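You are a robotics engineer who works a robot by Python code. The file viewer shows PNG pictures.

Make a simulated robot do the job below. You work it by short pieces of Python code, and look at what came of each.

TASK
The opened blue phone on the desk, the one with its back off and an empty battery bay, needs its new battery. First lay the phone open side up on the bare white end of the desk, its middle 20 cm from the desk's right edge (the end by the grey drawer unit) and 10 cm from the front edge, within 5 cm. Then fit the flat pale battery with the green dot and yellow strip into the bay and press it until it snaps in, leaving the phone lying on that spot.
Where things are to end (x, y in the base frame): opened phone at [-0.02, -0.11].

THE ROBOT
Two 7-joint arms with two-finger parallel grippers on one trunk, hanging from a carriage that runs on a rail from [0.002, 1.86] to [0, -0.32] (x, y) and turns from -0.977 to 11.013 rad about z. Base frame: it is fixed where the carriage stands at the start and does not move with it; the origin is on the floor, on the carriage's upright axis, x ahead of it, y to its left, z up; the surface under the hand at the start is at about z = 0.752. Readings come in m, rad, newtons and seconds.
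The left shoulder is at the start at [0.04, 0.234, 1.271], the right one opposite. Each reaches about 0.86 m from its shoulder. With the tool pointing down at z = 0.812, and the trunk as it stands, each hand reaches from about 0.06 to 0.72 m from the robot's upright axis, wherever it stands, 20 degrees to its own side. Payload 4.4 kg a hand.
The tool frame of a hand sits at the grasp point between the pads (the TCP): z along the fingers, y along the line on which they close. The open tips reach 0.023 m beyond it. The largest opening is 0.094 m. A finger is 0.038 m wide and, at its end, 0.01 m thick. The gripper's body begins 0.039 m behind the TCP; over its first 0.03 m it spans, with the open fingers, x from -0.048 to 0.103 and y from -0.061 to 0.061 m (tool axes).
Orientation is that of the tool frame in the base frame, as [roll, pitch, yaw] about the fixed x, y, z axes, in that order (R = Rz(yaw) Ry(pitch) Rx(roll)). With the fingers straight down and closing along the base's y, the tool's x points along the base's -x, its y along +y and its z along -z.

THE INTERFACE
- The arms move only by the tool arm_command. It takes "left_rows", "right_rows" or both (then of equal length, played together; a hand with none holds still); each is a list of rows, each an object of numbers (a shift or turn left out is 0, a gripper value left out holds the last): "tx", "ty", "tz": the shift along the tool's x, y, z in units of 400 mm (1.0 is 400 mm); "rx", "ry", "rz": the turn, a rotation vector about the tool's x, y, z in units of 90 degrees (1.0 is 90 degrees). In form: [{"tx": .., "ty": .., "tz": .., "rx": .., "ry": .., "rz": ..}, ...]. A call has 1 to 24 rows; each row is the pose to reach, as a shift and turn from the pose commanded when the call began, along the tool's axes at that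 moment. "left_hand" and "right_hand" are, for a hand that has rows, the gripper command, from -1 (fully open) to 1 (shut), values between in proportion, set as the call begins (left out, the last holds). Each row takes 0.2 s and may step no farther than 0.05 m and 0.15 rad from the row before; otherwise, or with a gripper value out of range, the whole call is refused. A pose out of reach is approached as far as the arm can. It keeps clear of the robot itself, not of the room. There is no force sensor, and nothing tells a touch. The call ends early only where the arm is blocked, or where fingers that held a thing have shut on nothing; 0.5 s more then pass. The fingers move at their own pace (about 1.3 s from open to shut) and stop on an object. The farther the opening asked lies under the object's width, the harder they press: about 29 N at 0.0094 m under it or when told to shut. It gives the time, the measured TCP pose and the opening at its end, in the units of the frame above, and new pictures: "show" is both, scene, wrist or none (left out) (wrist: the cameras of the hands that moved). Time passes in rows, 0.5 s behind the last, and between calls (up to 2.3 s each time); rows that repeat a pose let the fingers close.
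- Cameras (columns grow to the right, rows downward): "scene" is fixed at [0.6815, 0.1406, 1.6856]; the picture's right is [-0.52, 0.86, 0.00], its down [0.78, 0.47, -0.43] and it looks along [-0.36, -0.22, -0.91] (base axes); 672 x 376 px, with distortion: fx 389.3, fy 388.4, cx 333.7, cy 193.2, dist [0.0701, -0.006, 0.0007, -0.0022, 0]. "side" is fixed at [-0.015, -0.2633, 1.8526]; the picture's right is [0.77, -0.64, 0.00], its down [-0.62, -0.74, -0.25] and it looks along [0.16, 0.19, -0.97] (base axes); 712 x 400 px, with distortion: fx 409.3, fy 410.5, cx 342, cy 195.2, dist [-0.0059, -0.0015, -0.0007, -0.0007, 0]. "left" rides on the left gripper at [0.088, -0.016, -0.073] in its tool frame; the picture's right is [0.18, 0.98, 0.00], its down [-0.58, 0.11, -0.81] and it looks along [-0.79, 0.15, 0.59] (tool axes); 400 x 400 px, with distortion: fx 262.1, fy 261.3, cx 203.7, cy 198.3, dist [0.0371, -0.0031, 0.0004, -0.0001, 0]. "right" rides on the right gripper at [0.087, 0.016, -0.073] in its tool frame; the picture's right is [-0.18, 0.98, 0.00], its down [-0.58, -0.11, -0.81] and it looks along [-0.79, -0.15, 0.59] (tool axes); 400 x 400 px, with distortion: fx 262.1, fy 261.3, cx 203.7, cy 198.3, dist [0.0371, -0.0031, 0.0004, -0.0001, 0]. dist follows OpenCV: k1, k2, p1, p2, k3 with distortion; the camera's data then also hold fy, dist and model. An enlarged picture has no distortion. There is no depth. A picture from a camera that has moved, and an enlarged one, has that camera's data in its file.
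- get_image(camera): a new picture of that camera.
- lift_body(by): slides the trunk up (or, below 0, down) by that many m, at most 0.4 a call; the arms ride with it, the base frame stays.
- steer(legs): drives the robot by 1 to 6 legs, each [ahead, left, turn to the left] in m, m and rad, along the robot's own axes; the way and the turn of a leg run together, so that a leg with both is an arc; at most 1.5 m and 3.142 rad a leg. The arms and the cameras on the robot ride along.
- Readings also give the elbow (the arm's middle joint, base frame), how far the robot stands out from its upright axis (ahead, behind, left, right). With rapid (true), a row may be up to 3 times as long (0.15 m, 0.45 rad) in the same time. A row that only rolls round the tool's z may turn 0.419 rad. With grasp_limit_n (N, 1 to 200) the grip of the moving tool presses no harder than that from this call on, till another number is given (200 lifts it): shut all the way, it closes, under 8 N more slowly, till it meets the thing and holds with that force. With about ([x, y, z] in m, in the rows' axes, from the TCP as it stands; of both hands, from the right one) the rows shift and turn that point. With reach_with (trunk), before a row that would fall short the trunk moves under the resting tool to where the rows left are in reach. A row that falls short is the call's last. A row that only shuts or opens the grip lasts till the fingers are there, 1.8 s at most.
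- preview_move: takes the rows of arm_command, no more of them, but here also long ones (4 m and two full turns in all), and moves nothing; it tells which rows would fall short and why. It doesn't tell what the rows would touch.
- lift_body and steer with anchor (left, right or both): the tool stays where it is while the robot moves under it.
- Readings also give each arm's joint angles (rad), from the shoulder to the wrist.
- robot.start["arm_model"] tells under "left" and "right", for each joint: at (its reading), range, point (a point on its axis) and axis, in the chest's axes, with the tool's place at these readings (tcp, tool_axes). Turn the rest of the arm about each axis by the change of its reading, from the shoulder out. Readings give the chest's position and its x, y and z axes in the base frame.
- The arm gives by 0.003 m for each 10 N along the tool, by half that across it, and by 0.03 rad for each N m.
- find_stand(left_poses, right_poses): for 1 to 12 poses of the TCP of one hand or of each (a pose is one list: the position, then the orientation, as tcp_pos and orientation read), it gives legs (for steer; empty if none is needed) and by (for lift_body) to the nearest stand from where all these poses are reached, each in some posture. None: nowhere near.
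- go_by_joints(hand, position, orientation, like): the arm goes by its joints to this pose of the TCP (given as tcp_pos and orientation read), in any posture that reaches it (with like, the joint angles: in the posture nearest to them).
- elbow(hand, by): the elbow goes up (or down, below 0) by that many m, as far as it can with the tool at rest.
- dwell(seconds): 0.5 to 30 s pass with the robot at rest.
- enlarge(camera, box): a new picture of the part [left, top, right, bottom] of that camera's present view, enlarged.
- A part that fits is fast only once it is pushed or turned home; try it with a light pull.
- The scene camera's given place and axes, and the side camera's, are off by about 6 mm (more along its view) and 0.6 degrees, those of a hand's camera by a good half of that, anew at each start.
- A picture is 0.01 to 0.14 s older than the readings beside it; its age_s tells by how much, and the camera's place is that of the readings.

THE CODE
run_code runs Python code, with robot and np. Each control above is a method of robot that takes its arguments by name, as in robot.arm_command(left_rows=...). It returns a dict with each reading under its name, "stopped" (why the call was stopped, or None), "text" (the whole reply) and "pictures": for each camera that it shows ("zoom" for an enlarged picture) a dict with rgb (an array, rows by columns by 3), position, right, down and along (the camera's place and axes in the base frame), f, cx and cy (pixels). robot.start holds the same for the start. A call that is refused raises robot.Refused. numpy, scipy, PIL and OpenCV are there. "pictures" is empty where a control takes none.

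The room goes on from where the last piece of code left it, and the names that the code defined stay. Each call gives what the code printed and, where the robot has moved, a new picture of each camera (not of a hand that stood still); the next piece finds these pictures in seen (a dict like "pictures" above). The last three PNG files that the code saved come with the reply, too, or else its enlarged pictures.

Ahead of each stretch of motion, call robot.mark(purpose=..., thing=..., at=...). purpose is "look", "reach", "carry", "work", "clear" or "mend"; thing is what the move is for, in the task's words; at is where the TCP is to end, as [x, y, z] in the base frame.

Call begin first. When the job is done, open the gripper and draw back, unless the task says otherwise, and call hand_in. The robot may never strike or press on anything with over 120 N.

Request:
begin()

```text
The code runs in /workdir/runs/start0.
time: 0.0
left_tcp_pos: [0.5675, 0.0308, 1.0236]
left_orientation: [-3.141, 0.001, -3.141]
left_grip_width: 0.0942
left_joint angles: [0.944, 0.101, -0.806, 1.422, 0.763, -2.011, 0.876]
left_elbow: [0.3549, 0.2517, 1.0691]
right_tcp_pos: [0.3784, -0.4357, 1.0115]
right_orientation: [-3.141, 0.001, -3.14]
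right_grip_width: 0.0941
right_joint angles: [0.26, 1.333, -0.403, 2.094, 1.304, -1.571, 0.6]
right_elbow: [0.0929, -0.5967, 1.1809]
trunk travel left (down, up): [-0.488, 0.282]
robot x, y, heading: [0.0031, 0.0006, -0.002]
stands out: [0.622, 0.094, 0.327, 0.674]
chest position: [-0.0002, -0.0009, 1.2695]
chest axes: [[1.0, 0.0, 0.0], [0.0, 1.0, 0.0], [0.0, 0.0, 1.0]]
at 0 s; pictures: scene, right, left, side
```

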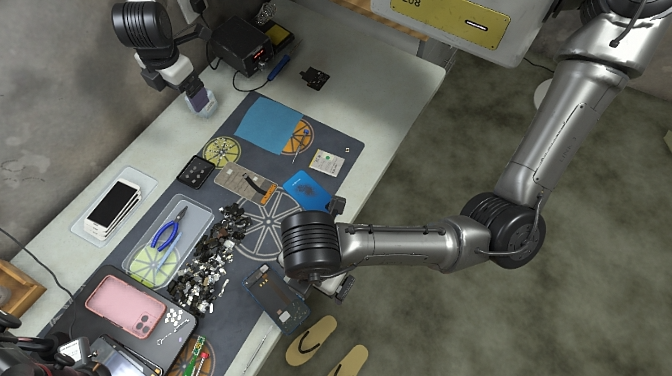

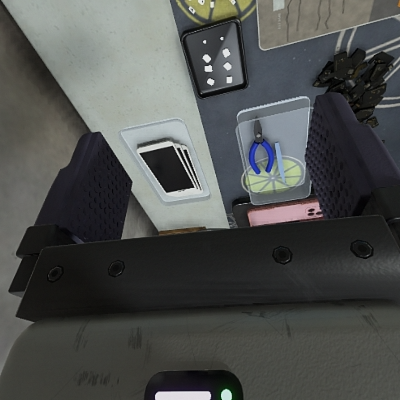

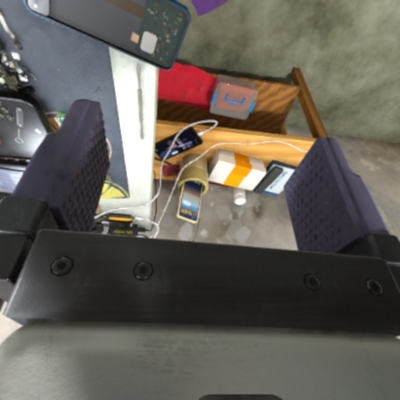

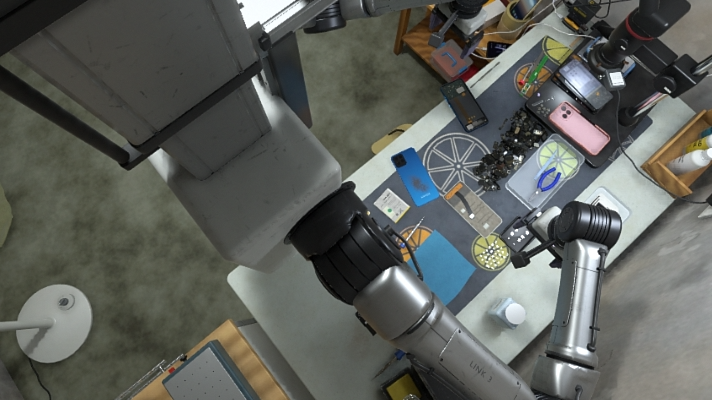

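```python
from PIL import Image
import cv2
print(robot.start.keys())
print(robot.start['arm_model'])
for k,v in robot.start['pictures'].items():
    print(k,{a:b for a,b in v.items() if a!='rgb'})
def sv(p,name,scale=1):
    im=Image.fromarray(p['rgb'] if isinstance(p,dict) else p)
    if scale!=1: im=im.resize((int(im.width*scale),int(im.height*scale)),Image.LANCZOS)
    im.save(name)
sv(robot.start['pictures']['scene'],'scene.png',2)
sv(robot.start['pictures']['side'],'side.png',2)
z1=robot.enlarge(camera='scene',box=[220,240,340,360])['pictures']['zoom']
print({a:b for a,b in z1.items() if a!='rgb'},z1['rgb'].shape)
sv(z1,'z1.png')
```

```text
dict_keys(['stopped', 'text', 'time', 'left_tcp_pos', 'left_orientation', 'left_grip_width', 'left_joint angles', 'left_elbow', 'right_tcp_pos', 'right_orientation', 'right_grip_width', 'right_joint angles', 'right_elbow', 'trunk travel left (down, up)', 'robot x, y, heading', 'stands out', 'chest position', 'chest axes', 'pictures', 'arm_model'])
{'left': {'at': [0.94387, 0.10105, -0.80704, 1.42227, 0.76323, -2.0101, 0.87685], 'range': [[-1.15192, 2.96706], [-0.40143, 2.56563], [-2.56563, 2.56563], [0.03491, 2.51327], [-2.86234, 2.86234], [-2.00713, 2.00713], [-3.00197, 3.00197]], 'point': [[0.04, 0.1614, 0.0], [0.04, 0.2344, 0.0], [0.1305, 0.2457, -0.0656], [0.3563, 0.2497, -0.2024], [0.4393, 0.1836, -0.1786], [0.5675, 0.0297, -0.0845], [0.5675, 0.0297, -0.1395]], 'axis': [[0.0, -1.0, 0.0], [0.5867, 0.0, 0.8098], [-0.8057, -0.1009, 0.5837], [-0.3673, -0.6881, -0.6259], [-0.5789, 0.6958, -0.4252], [-0.7686, -0.6397, -0.0002], [-0.0001, -0.0002, 1.0]], 'slides': [False, False, False, False, False, False, False], 'tcp': [0.5675, 0.0297, -0.2465], 'tool_axes': [[-1.0, -0.0001, -0.0001], [-0.0001, 1.0, 0.0002], [0.0001, 0.0002, -1.0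]]}, 'right': {'at': [0.25936, 1.33256, -0.40317, 2.0937, 1.30289, -1.57045, 0.59987], 'range': [[-1.15192, 2.96706], [-0.40143, 2.56563], [-2.56563, 2.56563], [0.03491, 2.51327], [-2.86234, 2.86234], [-2.00713, 2.00713], [-3.00197, 3.00197]], 'point': [[0.04, -0.1614, 0.0], [0.04, -0.2343, 0.0], [0.0468, -0.3435, -0.0256], [0.0935, -0.5954, -0.0895], [0.1965, -0.5614, -0.0979], [0.379, -0.4362, -0.0981], [0.379, -0.4362, -0.1531]], 'axis': [[0.0, -1.0, 0.0], [-0.9666, 0.0, -0.2564], [0.0605, -0.9718, -0.2281], [0.15, -0.2171, 0.9646], [0.8247, 0.5655, -0.001], [0.5655, -0.8247, 0.0009], [0.0, -0.001, -1.0]], 'slides': [False, False, False, False, False, False, False], 'tcp': [0.379, -0.4363, -0.2601], 'tool_axes': [[-1.0, -0.0013, 0.0], [-0.0013, 1.0, -0.001], [0.0, -0.001, -1.0]]}}
scene {'position': array([0.6815, 0.1406, 1.6856]), 'right': array([-0.5161,  0.8565,  0.    ]), 'down': array([ 0.7752,  0.4671, -0.4252]), 'along': array([-0.3642, -0.2195, -0.9051]), 'f': 389.3, 'cx': 333.7, 'cy': 193.2, 'fy': 388.4, 'dist': array([ 0.0701, -0.006 ,  0.0007, -0.0022,  0.    ]), 'model': 'radial', 'age_s': 0.062}
right {'position': array([ 0.2928, -0.4182,  1.0838]), 'right': array([ 1.819e-01,  9.833e-01, -5.000e-04]), 'down': array([ 0.5823, -0.1073,  0.8058]), 'along': array([ 0.7923, -0.1469, -0.5921]), 'f': 262.1, 'cx': 203.7, 'cy': 198.3, 'fy': 261.3, 'dist': array([ 0.0371, -0.0031,  0.0004, -0.0001,  0.    ]), 'model': 'radial', 'age_s': 0.023}
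left {'position': array([0.48  , 0.0125, 1.0969]), 'right': array([-0.1845,  0.9828, -0.    ]), 'down': array([0.5806, 0.109 , 0.8069]), 'along': array([ 0.793 ,  0.1488, -0.5908]), 'f': 262.1, 'cx': 203.7, 'cy': 198.3, 'fy': 261.3, 'dist': array([ 0.0371, -0.0031,  0.0004, -0.0001,  0.    ]), 'model': 'radial', 'age_s': 0.027}
side {'position': array([-0.015 , -0.2633,  1.8526]), 'right': array([ 0.7685, -0.6399,  0.    ]), 'down': array([-0.6197, -0.7443, -0.2489]), 'along': array([ 0.1592,  0.1913, -0.9685]), 'f': 409.3, 'cx': 342.0, 'cy': 195.2, 'fy': 410.5, 'dist': array([-0.0059, -0.0015, -0.0007, -0.0007,  0.    ]), 'model': 'radial', 'age_s': 0.084}
{'position': array([0.6815, 0.1406, 1.6856]), 'right': array([-0.5161,  0.8565,  0.    ]), 'down': array([ 0.7752,  0.4671, -0.4252]), 'along': array([-0.3642, -0.2195, -0.9051]), 'f': 1240.9, 'cx': 505.3, 'cy': -148.4, 'age_s': 0.062} (378, 672, 3)
at 0 s; pictures: scene.png, side.png, z1.png
```

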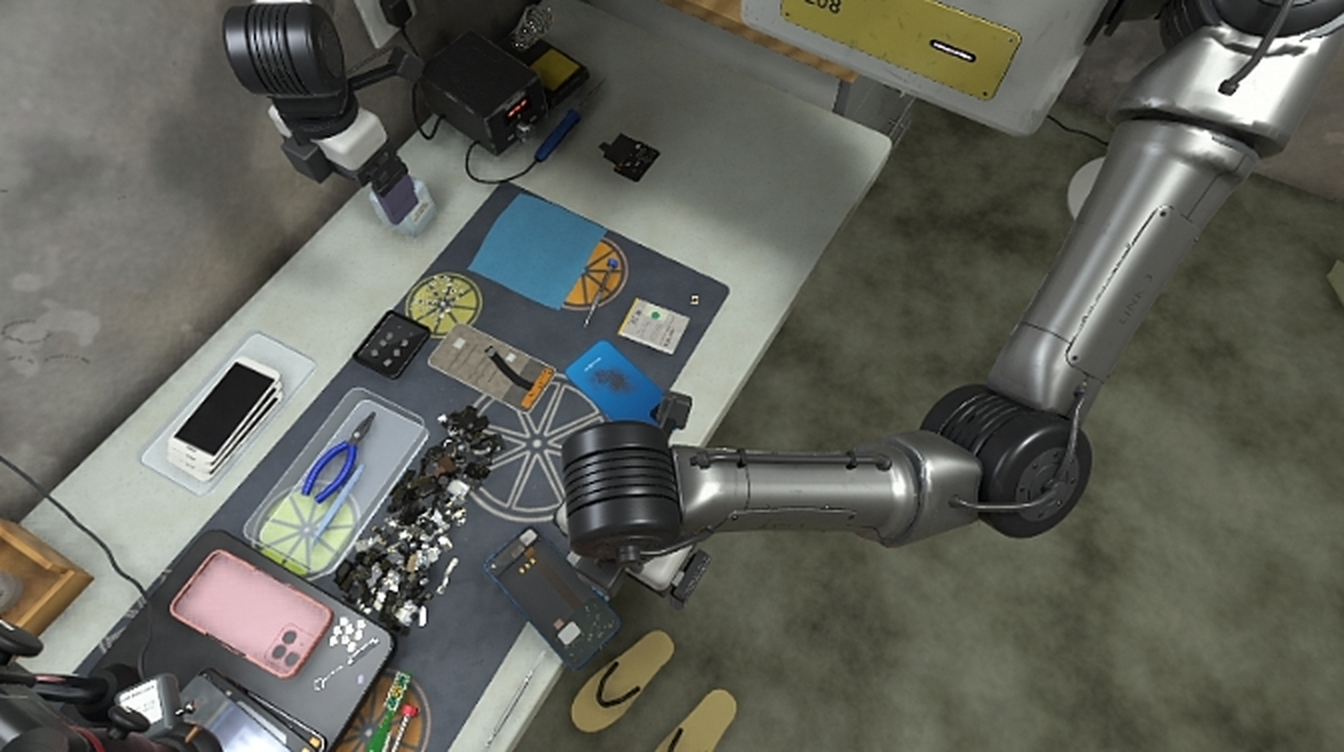

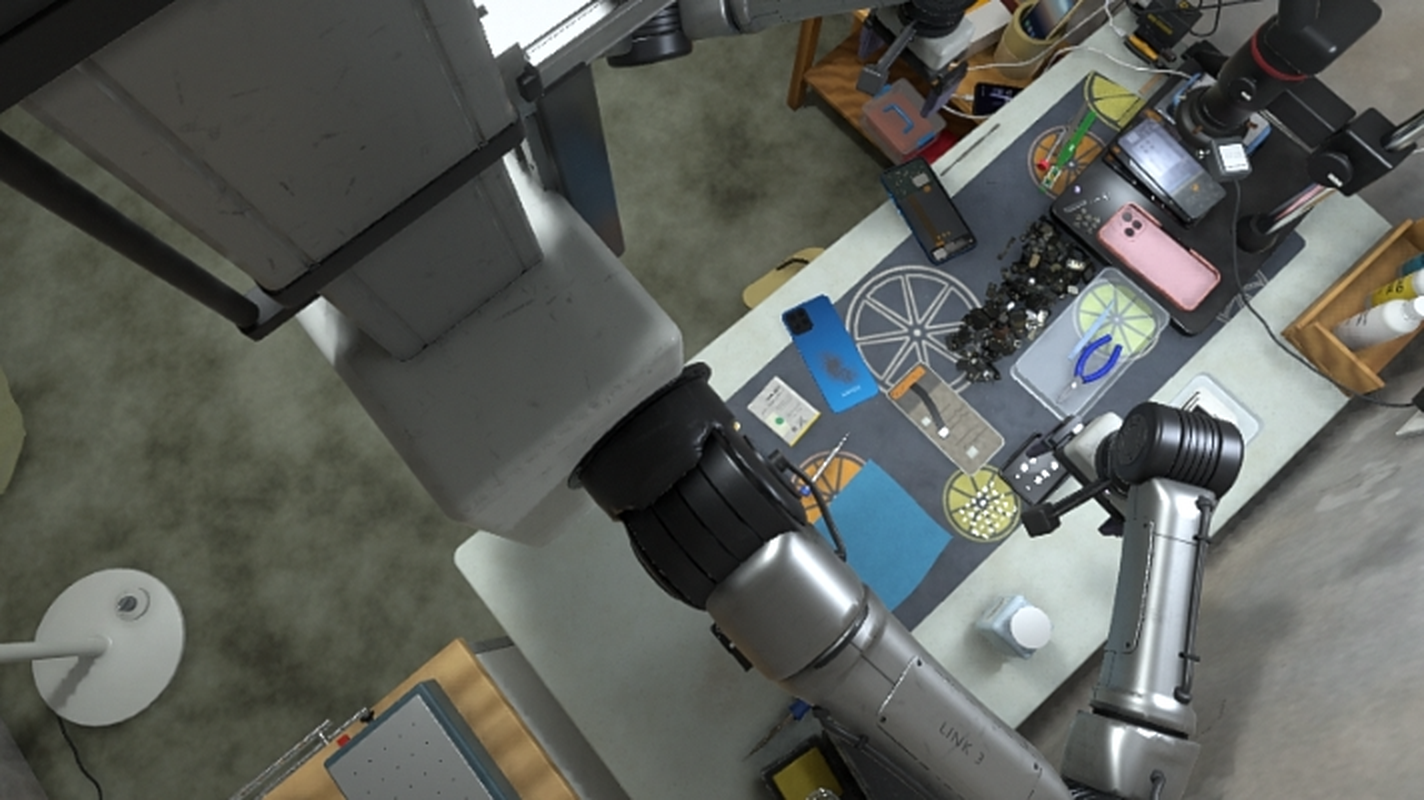

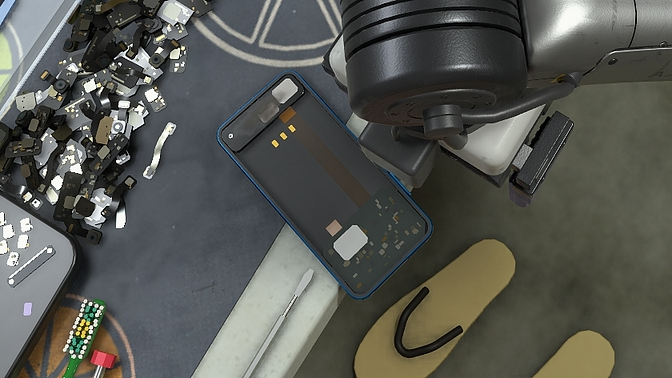

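```python
def zoom(cam,cx,cy,w,name=None):
    W,H={'scene':(672,376),'side':(712,400),'left':(400,400),'right':(400,400)}[cam]
    h=w*H/W
    p=robot.enlarge(camera=cam,box=[int(cx-w/2),int(cy-h/2),int(cx+w/2),int(cy+h/2)])['pictures']['zoom']
    if name: sv(p,name,2)
    return p
zp1=zoom('scene',276,298,150,'a.png')
zp2=zoom('side',464,105,120,'b.png')
zp3=robot.enlarge(camera='left',box=[10,0,210,120])['pictures']['zoom']; sv(zp3,'c.png',2)
for z in (zp1,zp2,zp3): print({a:b for a,b in z.items() if a!='rgb'},z['rgb'].shape)
```

```text
{'position': array([0.6815, 0.1406, 1.6856]), 'right': array([-0.5161,  0.8565,  0.    ]), 'down': array([ 0.7752,  0.4671, -0.4252]), 'along': array([-0.3642, -0.2195, -0.9051]), 'f': 1762.8, 'cx': 593.5, 'cy': -279.8, 'age_s': 0.062} (378, 672, 3)
{'position': array([-0.015 , -0.2633,  1.8526]), 'right': array([ 0.7685, -0.6399,  0.    ]), 'down': array([-0.6197, -0.7443, -0.2489]), 'along': array([ 0.1592,  0.1913, -0.9685]), 'f': 2420.0, 'cx': -366.8, 'cy': 733.9, 'age_s': 0.084} (398, 712, 3)
{'position': array([0.48  , 0.0125, 1.0969]), 'right': array([-0.1845,  0.9828, -0.    ]), 'down': array([0.5806, 0.109 , 0.8069]), 'along': array([ 0.793 ,  0.1488, -0.5908]), 'f': 535.0, 'cx': 387.1, 'cy': 408.8, 'age_s': 0.027} (400, 400, 3)
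at 0 s; pictures: a.png, b.png, c.png
```

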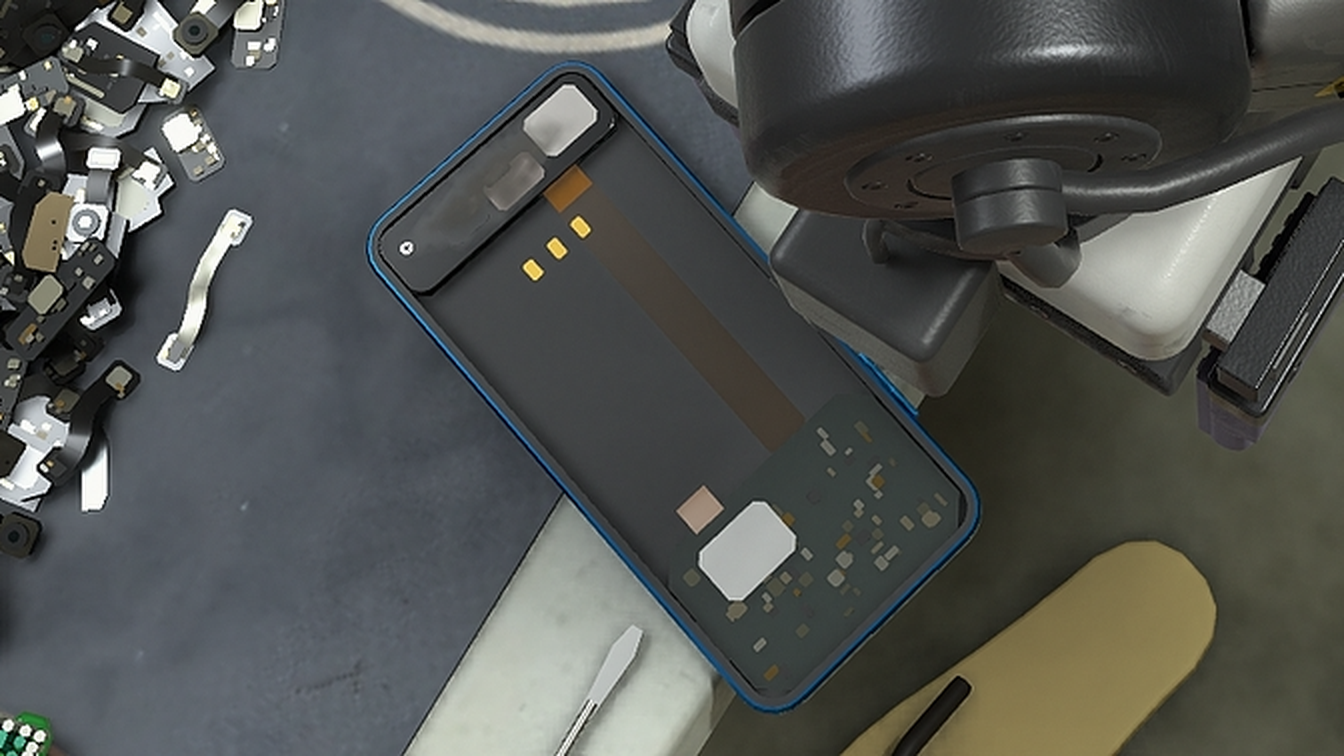

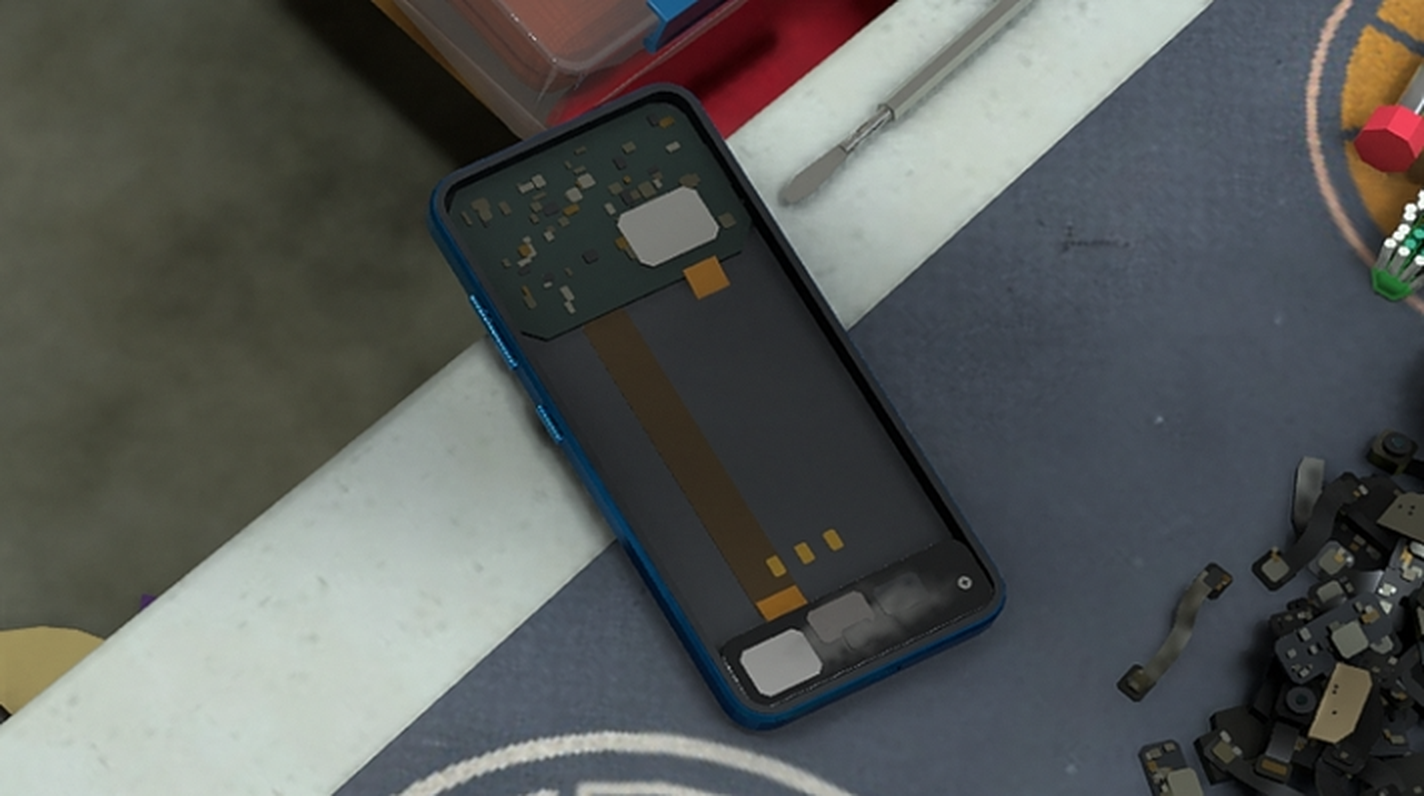

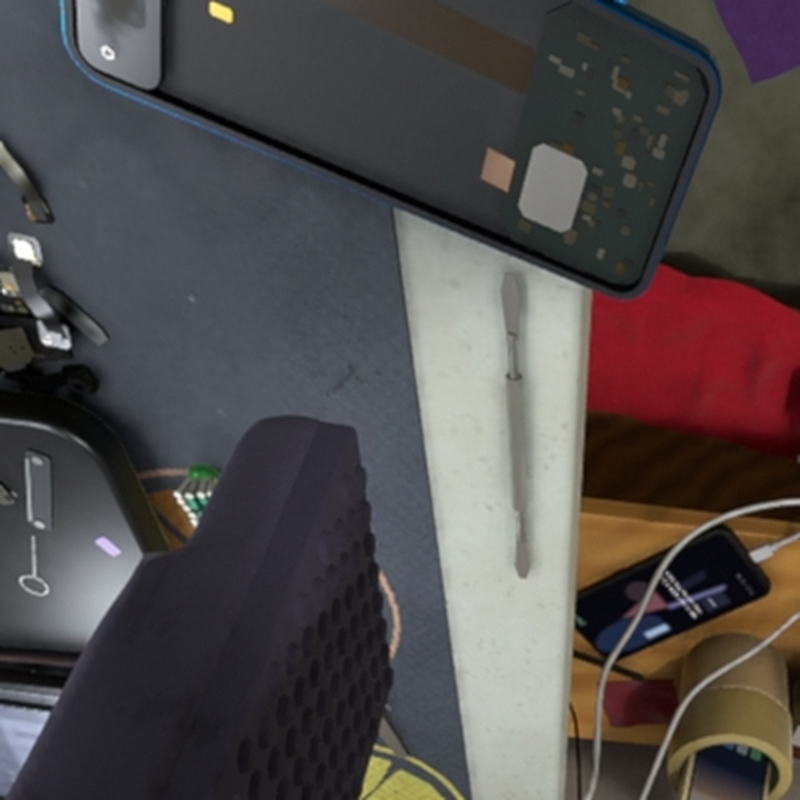

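```python
zb1=zoom('scene',327,163,100,'a.png')
zb2=zoom('side',392,205,100,'b.png')
zt=zoom('scene',370,90,260,'c.png')
for z in (zb1,zb2,zt): print({a:b for a,b in z.items() if a!='rgb'},z['rgb'].shape)
```

```text
{'position': array([0.6815, 0.1406, 1.6856]), 'right': array([-0.5161,  0.8565,  0.    ]), 'down': array([ 0.7752,  0.4671, -0.4252]), 'along': array([-0.3642, -0.2195, -0.9051]), 'f': 2619.9, 'cx': 380.5, 'cy': 395.7, 'age_s': 0.062} (378, 672, 3)
{'position': array([-0.015 , -0.2633,  1.8526]), 'right': array([ 0.7685, -0.6399,  0.    ]), 'down': array([-0.6197, -0.7443, -0.2489]), 'along': array([ 0.1592,  0.1913, -0.9685]), 'f': 2861.8, 'cx': 6.0, 'cy': 133.9, 'age_s': 0.084} (398, 712, 3)
{'position': array([0.6815, 0.1406, 1.6856]), 'right': array([-0.5161,  0.8565,  0.    ]), 'down': array([ 0.7752,  0.4671, -0.4252]), 'along': array([-0.3642, -0.2195, -0.9051]), 'f': 1014.7, 'cx': 242.7, 'cy': 456.2, 'age_s': 0.062} (378, 672, 3)
at 0 s; pictures: a.png, b.png, c.png
```

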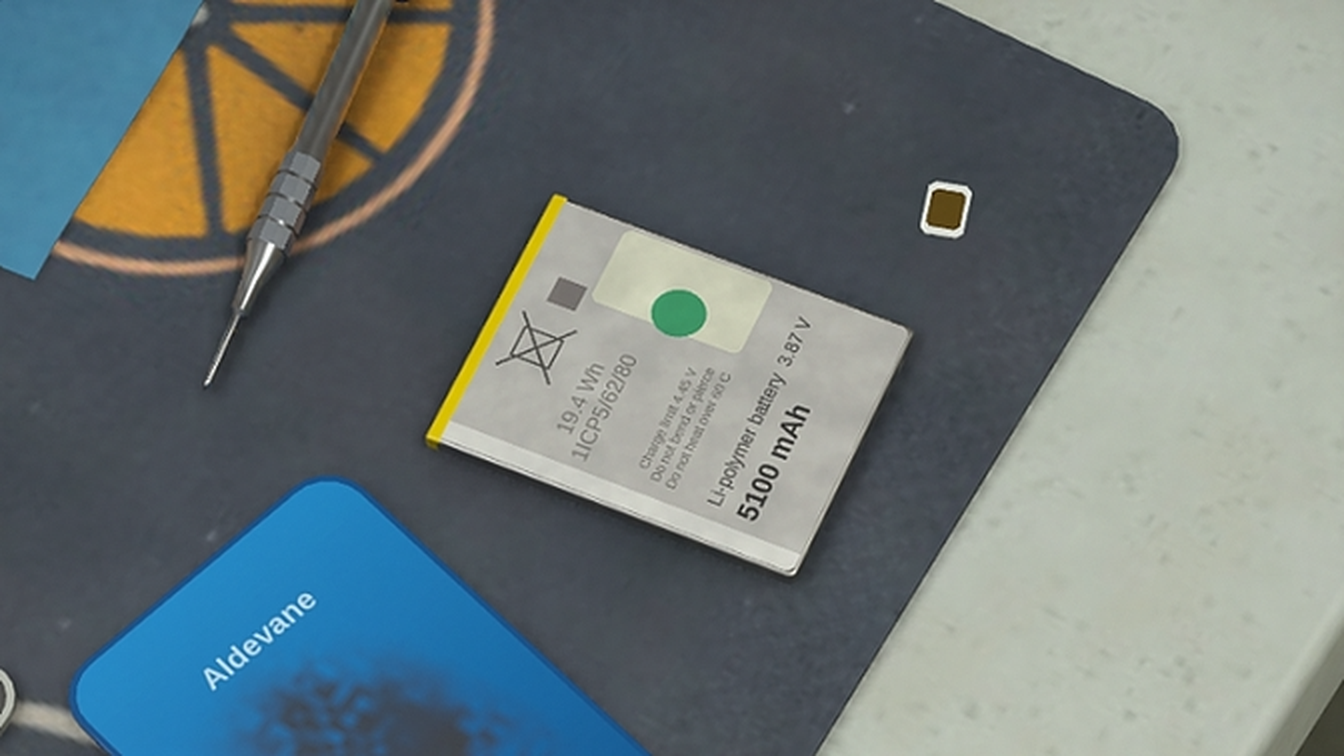

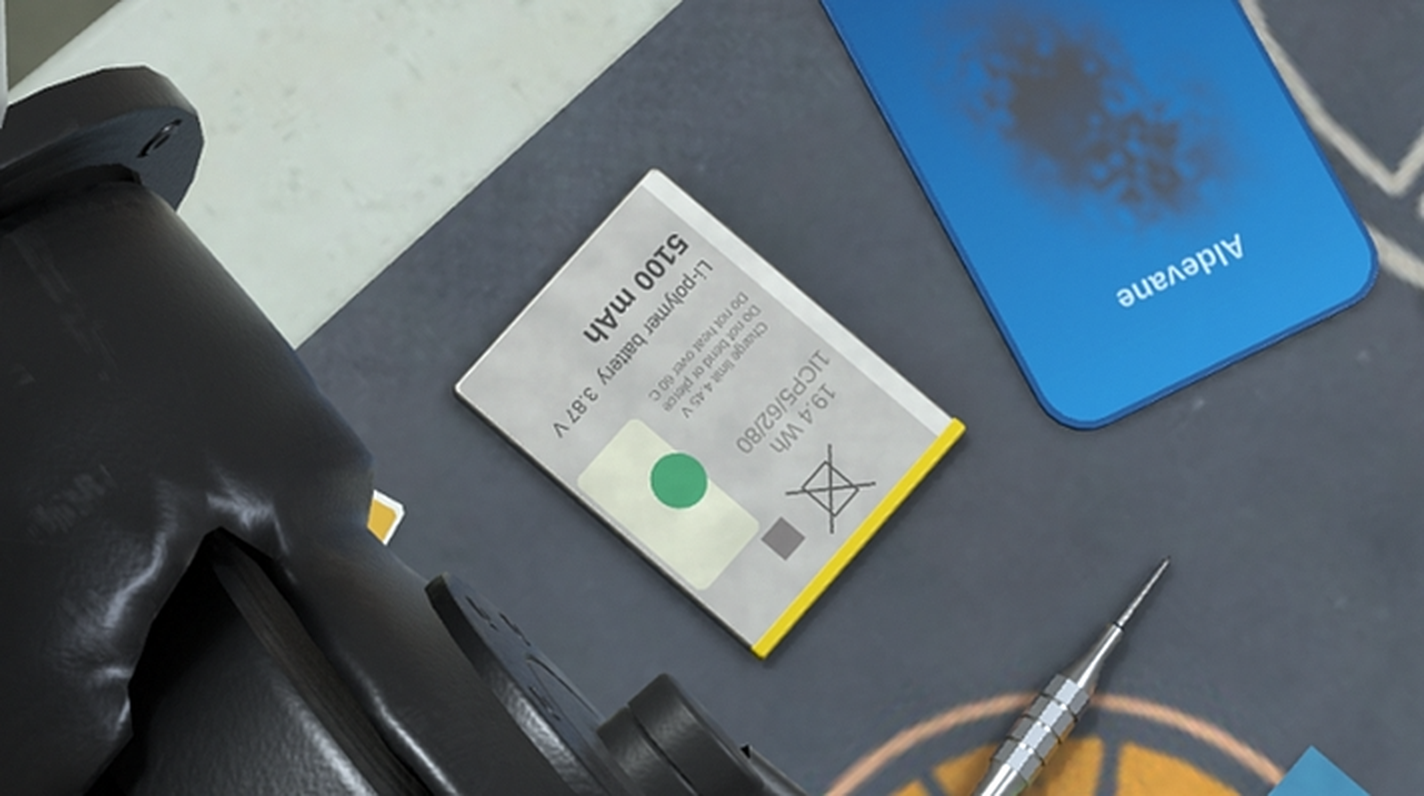

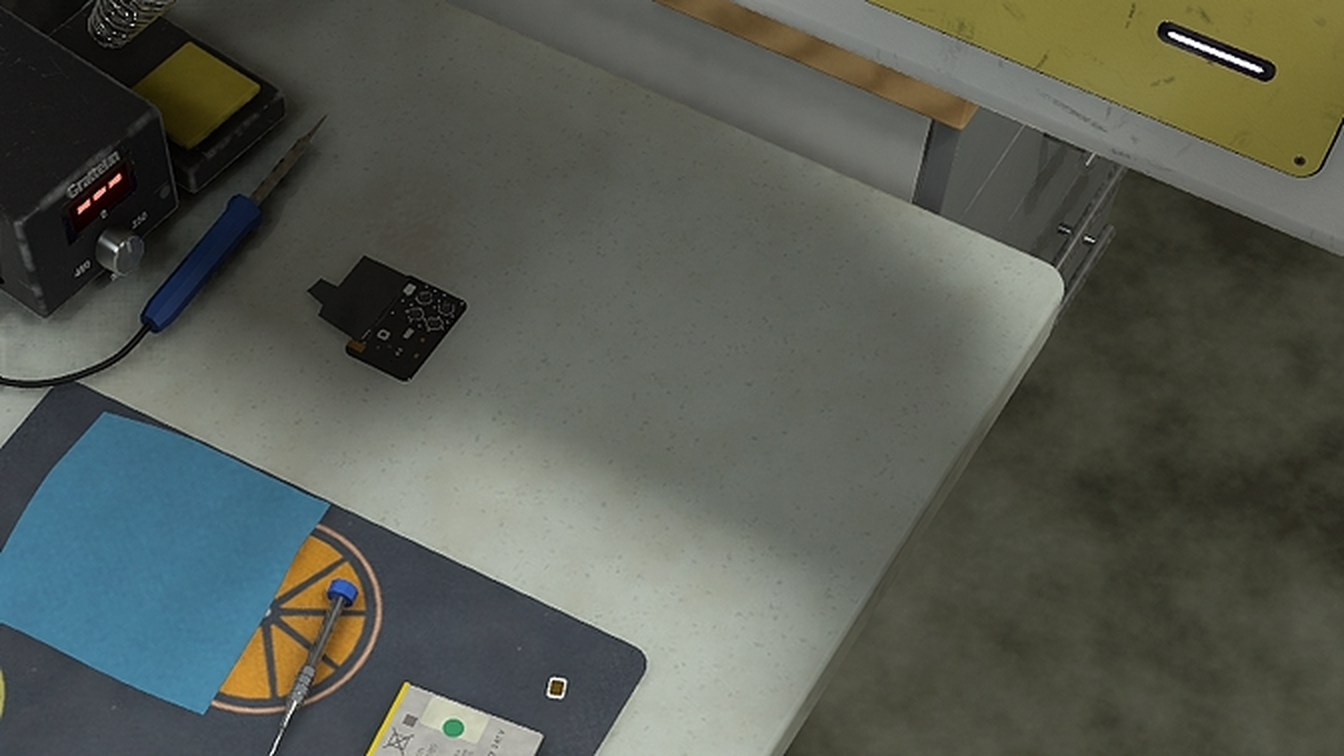

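```python
def ray(p,u,v,s=2):
    u=(u+0.5)/s-0.5; v=(v+0.5)/s-0.5
    if 'dist' in p and p.get('dist') is not None:
        K=np.array([[p['f'],0,p['cx']],[0,p.get('fy',p['f']),p['cy']],[0,0,1]])
        x,y=cv2.undistortPoints(np.array([[[u,v]]],float),K,np.array(p['dist']))[0,0]
    else:
        x=(u-p['cx'])/p['f']; y=(v-p['cy'])/p['f']
    d=x*np.array(p['right'])+y*np.array(p['down'])+np.array(p['along'])
    return np.array(p['position']),d/np.linalg.norm(d)
def onz(p,u,v,z,s=2):
    o,d=ray(p,u,v,s); return o+d*(z-o[2])/d[2]
def tri(rs):
    A=np.zeros((3,3));b=np.zeros(3)
    for o,d in rs:
        M=np.eye(3)-np.outer(d,d);A+=M;b+=M@o
    X=np.linalg.solve(A,b)
    return X,[round(float(np.linalg.norm(np.cross(X-o,d))),4) for o,d in rs]
np.set_printoptions(precision=4,suppress=True)
P={'g1':[(581,227),(775,565),None],'g2':[(557,248),(803,552),None],'g3':[(533,270),(833,539),(221,12)],'screw':[(406,247),(964,582),(107,52)],'osq':[(700,509),(706,277),(497,169)],'shield':[(747,551),(668,226),(553,188)],'wb':[(560,120),(781,662),None]}
for k,v in P.items():
    rs=[ray(z,*q) for z,q in zip((zp1,zp2,zp3),v) if q]
    print(k,tri(rs[:2]), tri(rs) if len(rs)==3 else '', [onz(z,*q,0.757) for z,q in zip((zp1,zp2,zp3),v) if q])
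B={'y1':[(556,195),(763,657)],'y2':[(426,437),(966,427)],'c3':[(795,571),(654,169)],'c4':[(912,331),(455,386)],'dot':[(679,313),(679,480)],'tip':[(206,386),(1168,559)]}
for k,v in B.items():
    rs=[ray(z,*q) for z,q in zip((zb1,zb2),v) if q]
    print(k,tri(rs),[onz(z,*q,0.759) for z,q in zip((zb1,zb2),v) if q])
for q in [(1062,280),(770,755),(450,0),(646,660),(410,380),(467,305)]:
    print(q,onz(zt,*q,0.752))
```

```text
g1 (array([ 0.5892, -0.1053,  0.7645]), [0.0044, 0.0044])  [array([ 0.5862, -0.1034,  0.757 ]), array([ 0.5961, -0.1079,  0.757 ])]
g2 (array([ 0.5969, -0.1073,  0.7646]), [0.0043, 0.0043])  [array([ 0.594 , -0.1056,  0.757 ]), array([ 0.6038, -0.1098,  0.757 ])]
g3 (array([ 0.6048, -0.1095,  0.7646]), [0.0044, 0.0044]) (array([ 0.6048, -0.1096,  0.765 ]), [0.0045, 0.0043, 0.0003]) [array([ 0.602 , -0.1076,  0.757 ]), array([ 0.6119, -0.112 ,  0.757 ]), array([ 0.6079, -0.1128,  0.757 ])]
screw (array([ 0.6174, -0.139 ,  0.7715]), [0.0042, 0.0042]) (array([ 0.6174, -0.139 ,  0.7711]), [0.004, 0.0043, 0.0002]) [array([ 0.6143, -0.1397,  0.757 ]), array([ 0.6286, -0.1408,  0.757 ]), array([ 0.6232, -0.1453,  0.757 ])]
osq (array([ 0.6318, -0.0385,  0.7622]), [0.0042, 0.0042]) (array([ 0.6314, -0.0393,  0.7628]), [0.0048, 0.0036, 0.0016]) [array([ 0.6294, -0.0358,  0.757 ]), array([ 0.6374, -0.0408,  0.757 ]), array([ 0.6338, -0.0417,  0.757 ])]
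shield (array([ 0.6342, -0.0224,  0.7626]), [0.0041, 0.0041]) (array([ 0.6338, -0.0232,  0.7629]), [0.0047, 0.0036, 0.0016]) [array([ 0.6318, -0.0198,  0.757 ]), array([ 0.6399, -0.0246,  0.757 ]), array([ 0.636 , -0.0255,  0.757 ])]
wb (array([ 0.5696, -0.1251,  0.7697]), [0.0046, 0.0046])  [array([ 0.5658, -0.1247,  0.757 ]), array([ 0.5793, -0.1273,  0.757 ])]
y1 (array([ 0.2213, -0.1944,  0.7669]), [0.0073, 0.0073]) [array([ 0.2139, -0.1907,  0.759 ]), array([ 0.2268, -0.2002,  0.759 ])]
y2 (array([ 0.2822, -0.1863,  0.7665]), [0.0067, 0.0067]) [array([ 0.2758, -0.1829,  0.759 ]), array([ 0.2878, -0.1915,  0.759 ])]
c3 (array([ 0.2701, -0.1078,  0.766 ]), [0.0071, 0.0071]) [array([ 0.2635, -0.1035,  0.759 ]), array([ 0.2755, -0.113 ,  0.759 ])]
c4 (array([ 0.2112, -0.1158,  0.7662]), [0.0073, 0.0073]) [array([ 0.2039, -0.1114,  0.759 ]), array([ 0.2162, -0.1212,  0.759 ])]
dot (array([ 0.2321, -0.158 ,  0.767 ]), [0.0071, 0.0071]) [array([ 0.2248, -0.1543,  0.759 ]), array([ 0.2375, -0.1635,  0.759 ])]
tip (array([ 0.2948, -0.2308,  0.7658]), [0.0066, 0.0066]) [array([ 0.2889, -0.2275,  0.759 ]), array([ 0.3003, -0.2362,  0.759 ])]
(1062, 280) [-0.2279 -0.0069  0.752 ]
(770, 755) [ 0.1497 -0.0049  0.752 ]
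(450, 0) [-0.239  -0.4411  0.752 ]
(646, 660) [ 0.132  -0.0896  0.752 ]
(410, 380) [ 0.0362 -0.2997  0.752 ]
(467, 305) [-0.0287 -0.3004  0.752 ]
at 0 s; pictures: none, as the robot has not moved
```

```python
def proj(p,X):
    X=np.asarray(X,float); d=X-np.array(p['position'])
    z=d@np.array(p['along']); x=(d@np.array(p['right']))/z; y=(d@np.array(p['down']))/z
    if p.get('dist') is not None:
        k1,k2,p1,p2,k3=p['dist']; r2=x*x+y*y; r=1+k1*r2+k2*r2**2+k3*r2**3
        x,y=x*r+2*p1*x*y+p2*(r2+2*x*x), y*r+p1*(r2+2*y*y)+2*p2*x*y
    return np.stack([p['f']*x+p['cx'],p.get('fy',p['f'])*y+p['cy']],-1)
def ortho(p,c,ang,z,w,h,res=0.0002,grid=True):
    # image right = u=(cos,sin); image up = v
    u=np.array([np.cos(ang),np.sin(ang),0]); v=np.array([-np.sin(ang),np.cos(ang),0])
    nx,ny=int(round(w/res)),int(round(h/res))
    a=(np.arange(nx)-nx/2)*res; b=-(np.arange(ny)-ny/2)*res
    X=np.array([c[0],c[1],z])+a[None,:,None]*u+b[:,None,None]*v
    q=proj(p,X).astype(np.float32)
    im=cv2.remap(p['rgb'],q[...,0],q[...,1],cv2.INTER_CUBIC)
    return im
def gam(im,g=0.6): return (255*(im/255.)**g).astype(np.uint8)
a=np.radians(-15)
o1=ortho(zp1,(0.609,-0.068),a,0.760,0.11,0.19); o2=ortho(zp2,(0.616,-0.075),a,0.760,0.11,0.19); o3=ortho(zp3,(0.613,-0.074),a,0.760,0.11,0.19)
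sv(gam(np.hstack([o1,o2,o3])),'a.png')
zg=zoom('scene',185,80,140,'b.png')
zg2=zoom('side',460,35,110,'c.png')
```

```text
at 0 s; pictures: a.png, b.png, c.png
```

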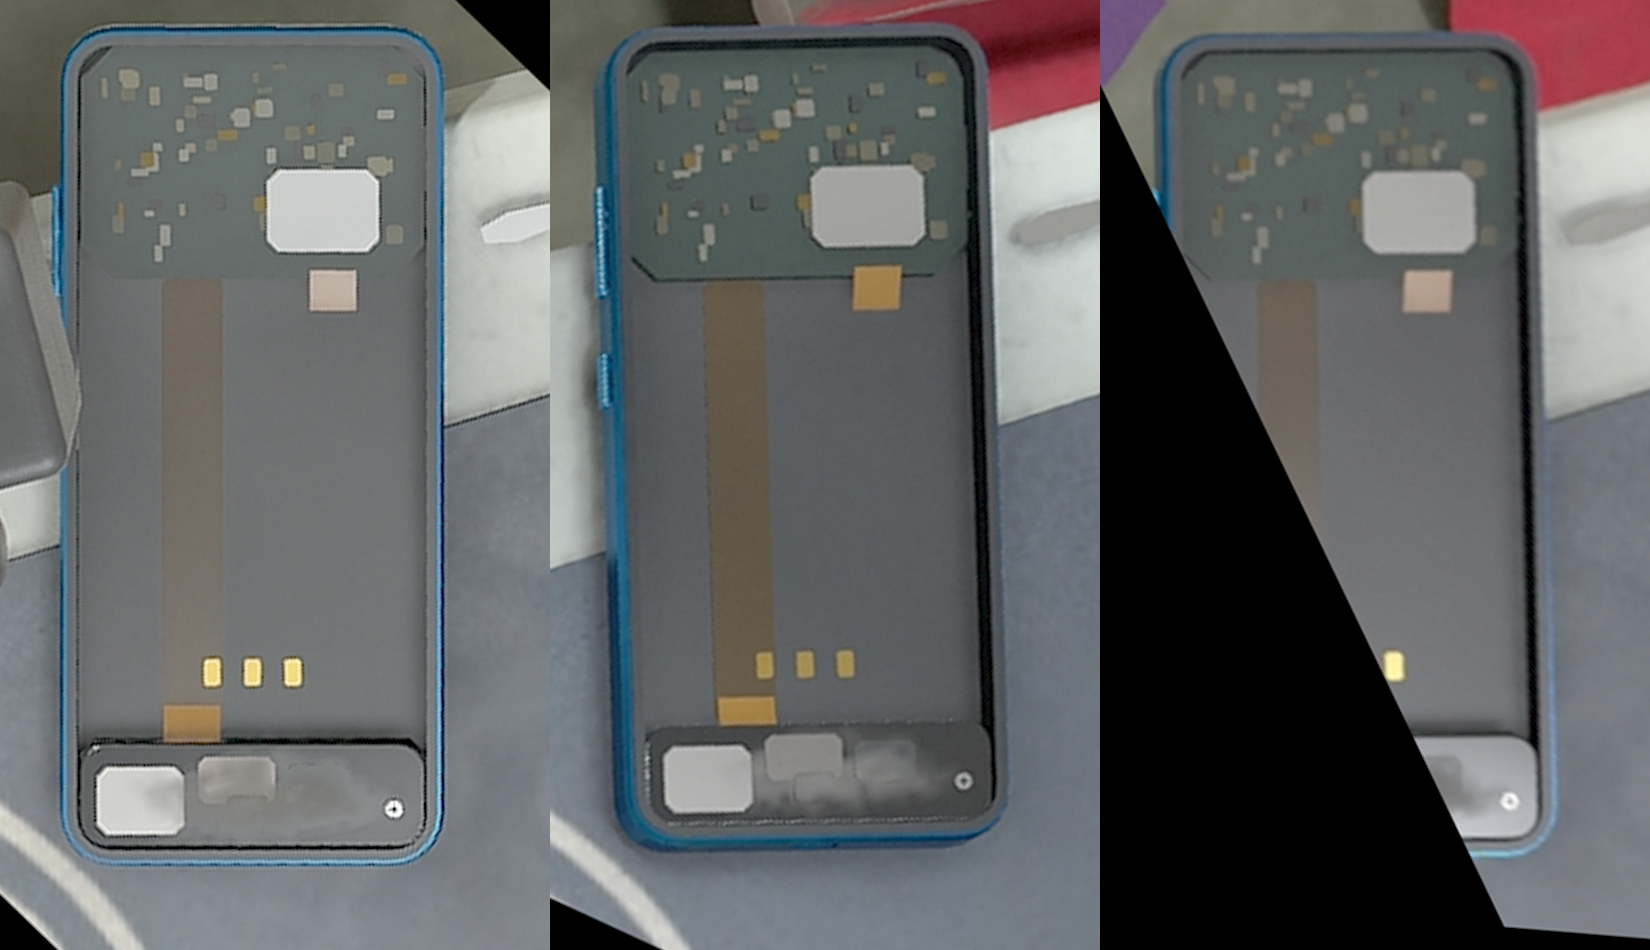

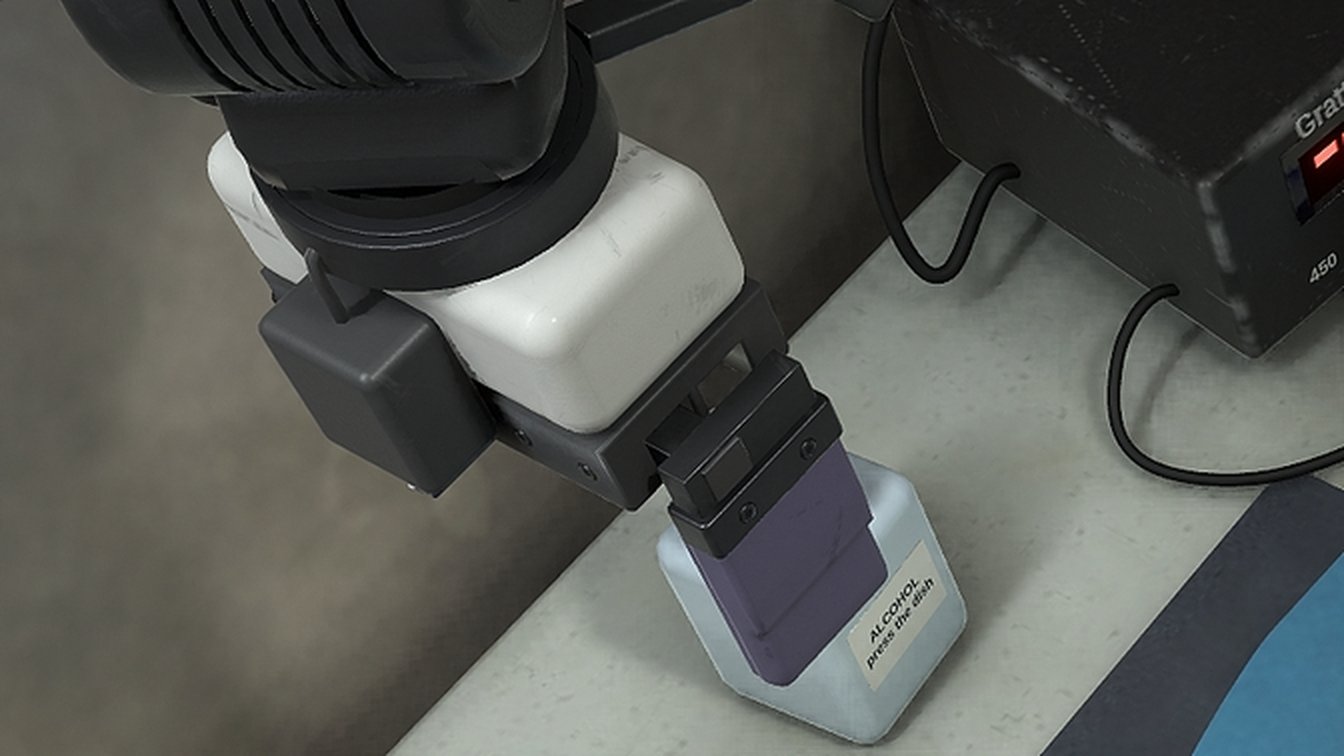

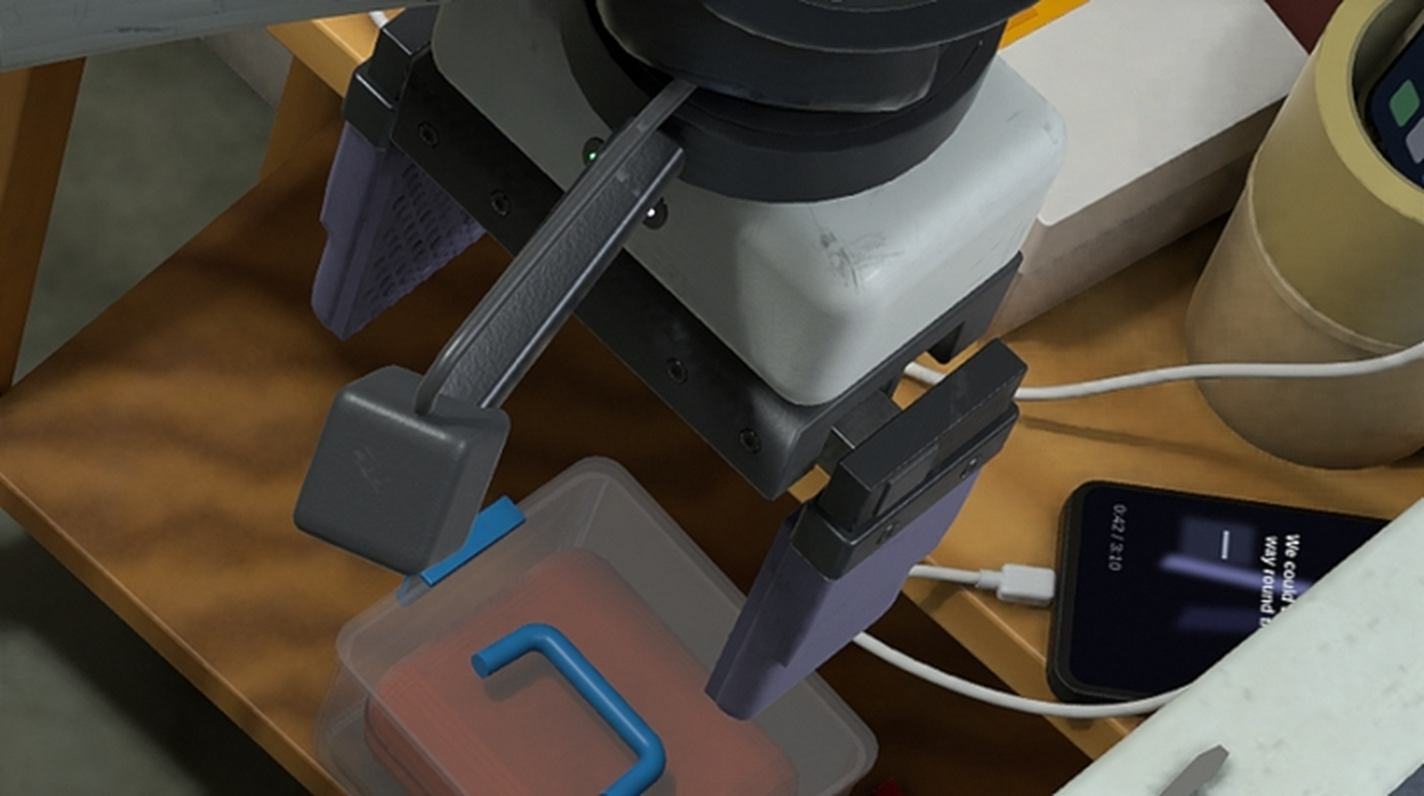

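```python
from scipy.spatial.transform import Rotation as Rot
from scipy.optimize import least_squares
def pose(x,y,z,yaw): return [x,y,z,np.pi,0,np.radians(yaw)]
poses=[pose(0.612,-0.072,0.778,-105),pose(0.612,-0.072,0.87,-105),pose(-0.02,-0.11,0.776,-90),pose(-0.02,-0.11,0.87,-90),pose(0.246,-0.151,0.776,-82),pose(0.246,-0.151,0.87,-82)]
print(robot.find_stand(right_poses=poses))
AM=robot.start['arm_model']['right']
def fk(q):
    R=np.eye(3);t=np.zeros(3);pts=[]
    for i in range(7):
        p=np.array(AM['point'][i]);ax=np.array(AM['axis'][i]);ax/=np.linalg.norm(ax)
        pts.append(R@p+t)
        Ri=Rot.from_rotvec(ax*(q[i]-AM['at'][i])).as_matrix()
        t=t+R@(p-Ri@p);R=R@Ri
    return R@np.array(AM['tcp'])+t,R@np.array(AM['tool_axes']).T,pts
lo,hi=np.array(AM['range']).T
def ik(P,q0,base):
    Rt=Rot.from_euler('xyz',P[3:]).as_matrix(); pt=np.array(P[:3])-base
    def f(q):
        p,R,_=fk(q); return np.r_[(p-pt)*10,Rot.from_matrix(Rt.T@R).as_rotvec()*3,0.01*(q-q0)]
    s=least_squares(f,np.clip(q0,lo+1e-3,hi-1e-3),bounds=(lo,hi)); return s.x,np.linalg.norm(s.fun[:6]),fk(s.x)[2][3]+base
for yb in (0.2,0.27,0.33,0.38):
    q=np.array(AM['at']);print(yb)
    for i in (1,0,5,3,2,4):
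        q,e,el=ik(poses[i],q,np.array([0,yb,1.27]));print(i,q.round(2),round(e,4),el.round(2),np.minimum(q-lo,hi-q).min().round(2))
```

```text
{'stopped': None, 'text': 'legs: [[0.0002, 0.149, 0.0], [0.0, 0.0, 0.524]]\nby: 0.0', 'legs': [[0.0002, 0.149, 0.0], [0.0, 0.0, 0.524]], 'by': 0.0, 'pictures': {}}
0.2
1 [ 0.89  0.52 -0.98  1.16  0.96 -1.51 -0.83] 0.0002 [ 0.31 -0.2   1.07] 0.5
0 [ 0.84  0.41 -1.01  0.87  0.93 -1.3  -0.95] 0.0 [ 0.31 -0.16  1.04] 0.71
5 [ 0.43  1.38 -1.26  2.33  0.82 -1.16 -0.63] 0.0001 [ 0.09 -0.4   1.18] 0.18
3 [-0.2   1.39 -1.63  2.51 -0.3  -1.13  0.14] 0.2238 [ 0.02 -0.4   1.18] 0.0
2 [-0.15  1.24 -1.61  2.3  -0.21 -1.07  0.11] 0.0 [ 0.02 -0.38  1.12] 0.21
4 [ 0.39  1.23 -1.37  2.09  0.69 -1.02 -0.63] 0.0001 [ 0.1  -0.38  1.13] 0.42
0.27
1 [ 0.88  0.6  -0.93  1.11  0.99 -1.48 -0.96] 0.0002 [ 0.3  -0.16  1.08] 0.52
0 [ 0.83  0.48 -0.96  0.8   0.96 -1.28 -1.09] 0.0 [ 0.31 -0.11  1.05] 0.73
5 [ 0.45  1.53 -1.3   2.23  0.93 -0.96 -0.81] 0.0001 [ 0.07 -0.34  1.23] 0.28
3 [ 0.04  1.62 -1.85  2.5  -0.31 -0.9   0.18] 0.0002 [ 0.03 -0.34  1.26] 0.02
2 [ 0.05  1.4  -1.82  2.23 -0.26 -0.85  0.22] 0.0 [ 0.04 -0.33  1.18] 0.29
4 [ 0.57  1.35 -1.59  2.    0.8  -0.82 -0.74] 0.0002 [ 0.1  -0.32  1.18] 0.51
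0.33
1 [ 0.88  0.66 -0.89  1.02  1.01 -1.46 -1.1 ] 0.0002 [ 0.29 -0.11  1.09] 0.55
0 [ 0.85  0.51 -0.92  0.68  0.99 -1.24 -1.25] 0.0001 [ 0.31 -0.06  1.06] 0.64
5 [ 0.48  1.62 -1.34  2.12  1.06 -0.84 -1.01] 0.0001 [ 0.05 -0.28  1.26] 0.4
3 [ 1.    1.97 -2.57  2.38  0.08 -0.6  -0.39] 0.0003 [-0.08 -0.26  1.32] 0.0
2 [ 0.7   1.46 -2.5   2.13 -0.37 -0.68  0.38] 0.0001 [ 0.06 -0.27  1.21] 0.06
4 [ 1.41  1.33 -2.57  1.89  0.89 -0.54 -0.73] 0.0003 [ 0.14 -0.26  1.23] 0.0
0.38
1 [ 0.89  0.68 -0.87  0.91  1.03 -1.43 -1.23] 0.0002 [ 0.29 -0.07  1.09] 0.58
0 [ 0.9   0.49 -0.88  0.47  1.02 -1.2  -1.43] 0.0001 [ 0.32 -0.01  1.07] 0.44
5 [ 0.51  1.66 -1.39  2.    1.21 -0.76 -1.2 ] 0.0001 [ 0.04 -0.23  1.28] 0.51
3 [ 1.15  2.16 -2.51  2.27  0.56 -0.53 -0.98] 0.0002 [-0.15 -0.18  1.33] 0.06
2 [ 0.81  1.56 -2.57  2.03 -0.39 -0.5   0.35] 0.0003 [ 0.04 -0.23  1.24] 0.0
4 [ 1.34  1.41 -2.45  1.78  1.1  -0.52 -1.04] 0.0003 [ 0.11 -0.22  1.23] 0.11
at 0 s; pictures: scene, side
```

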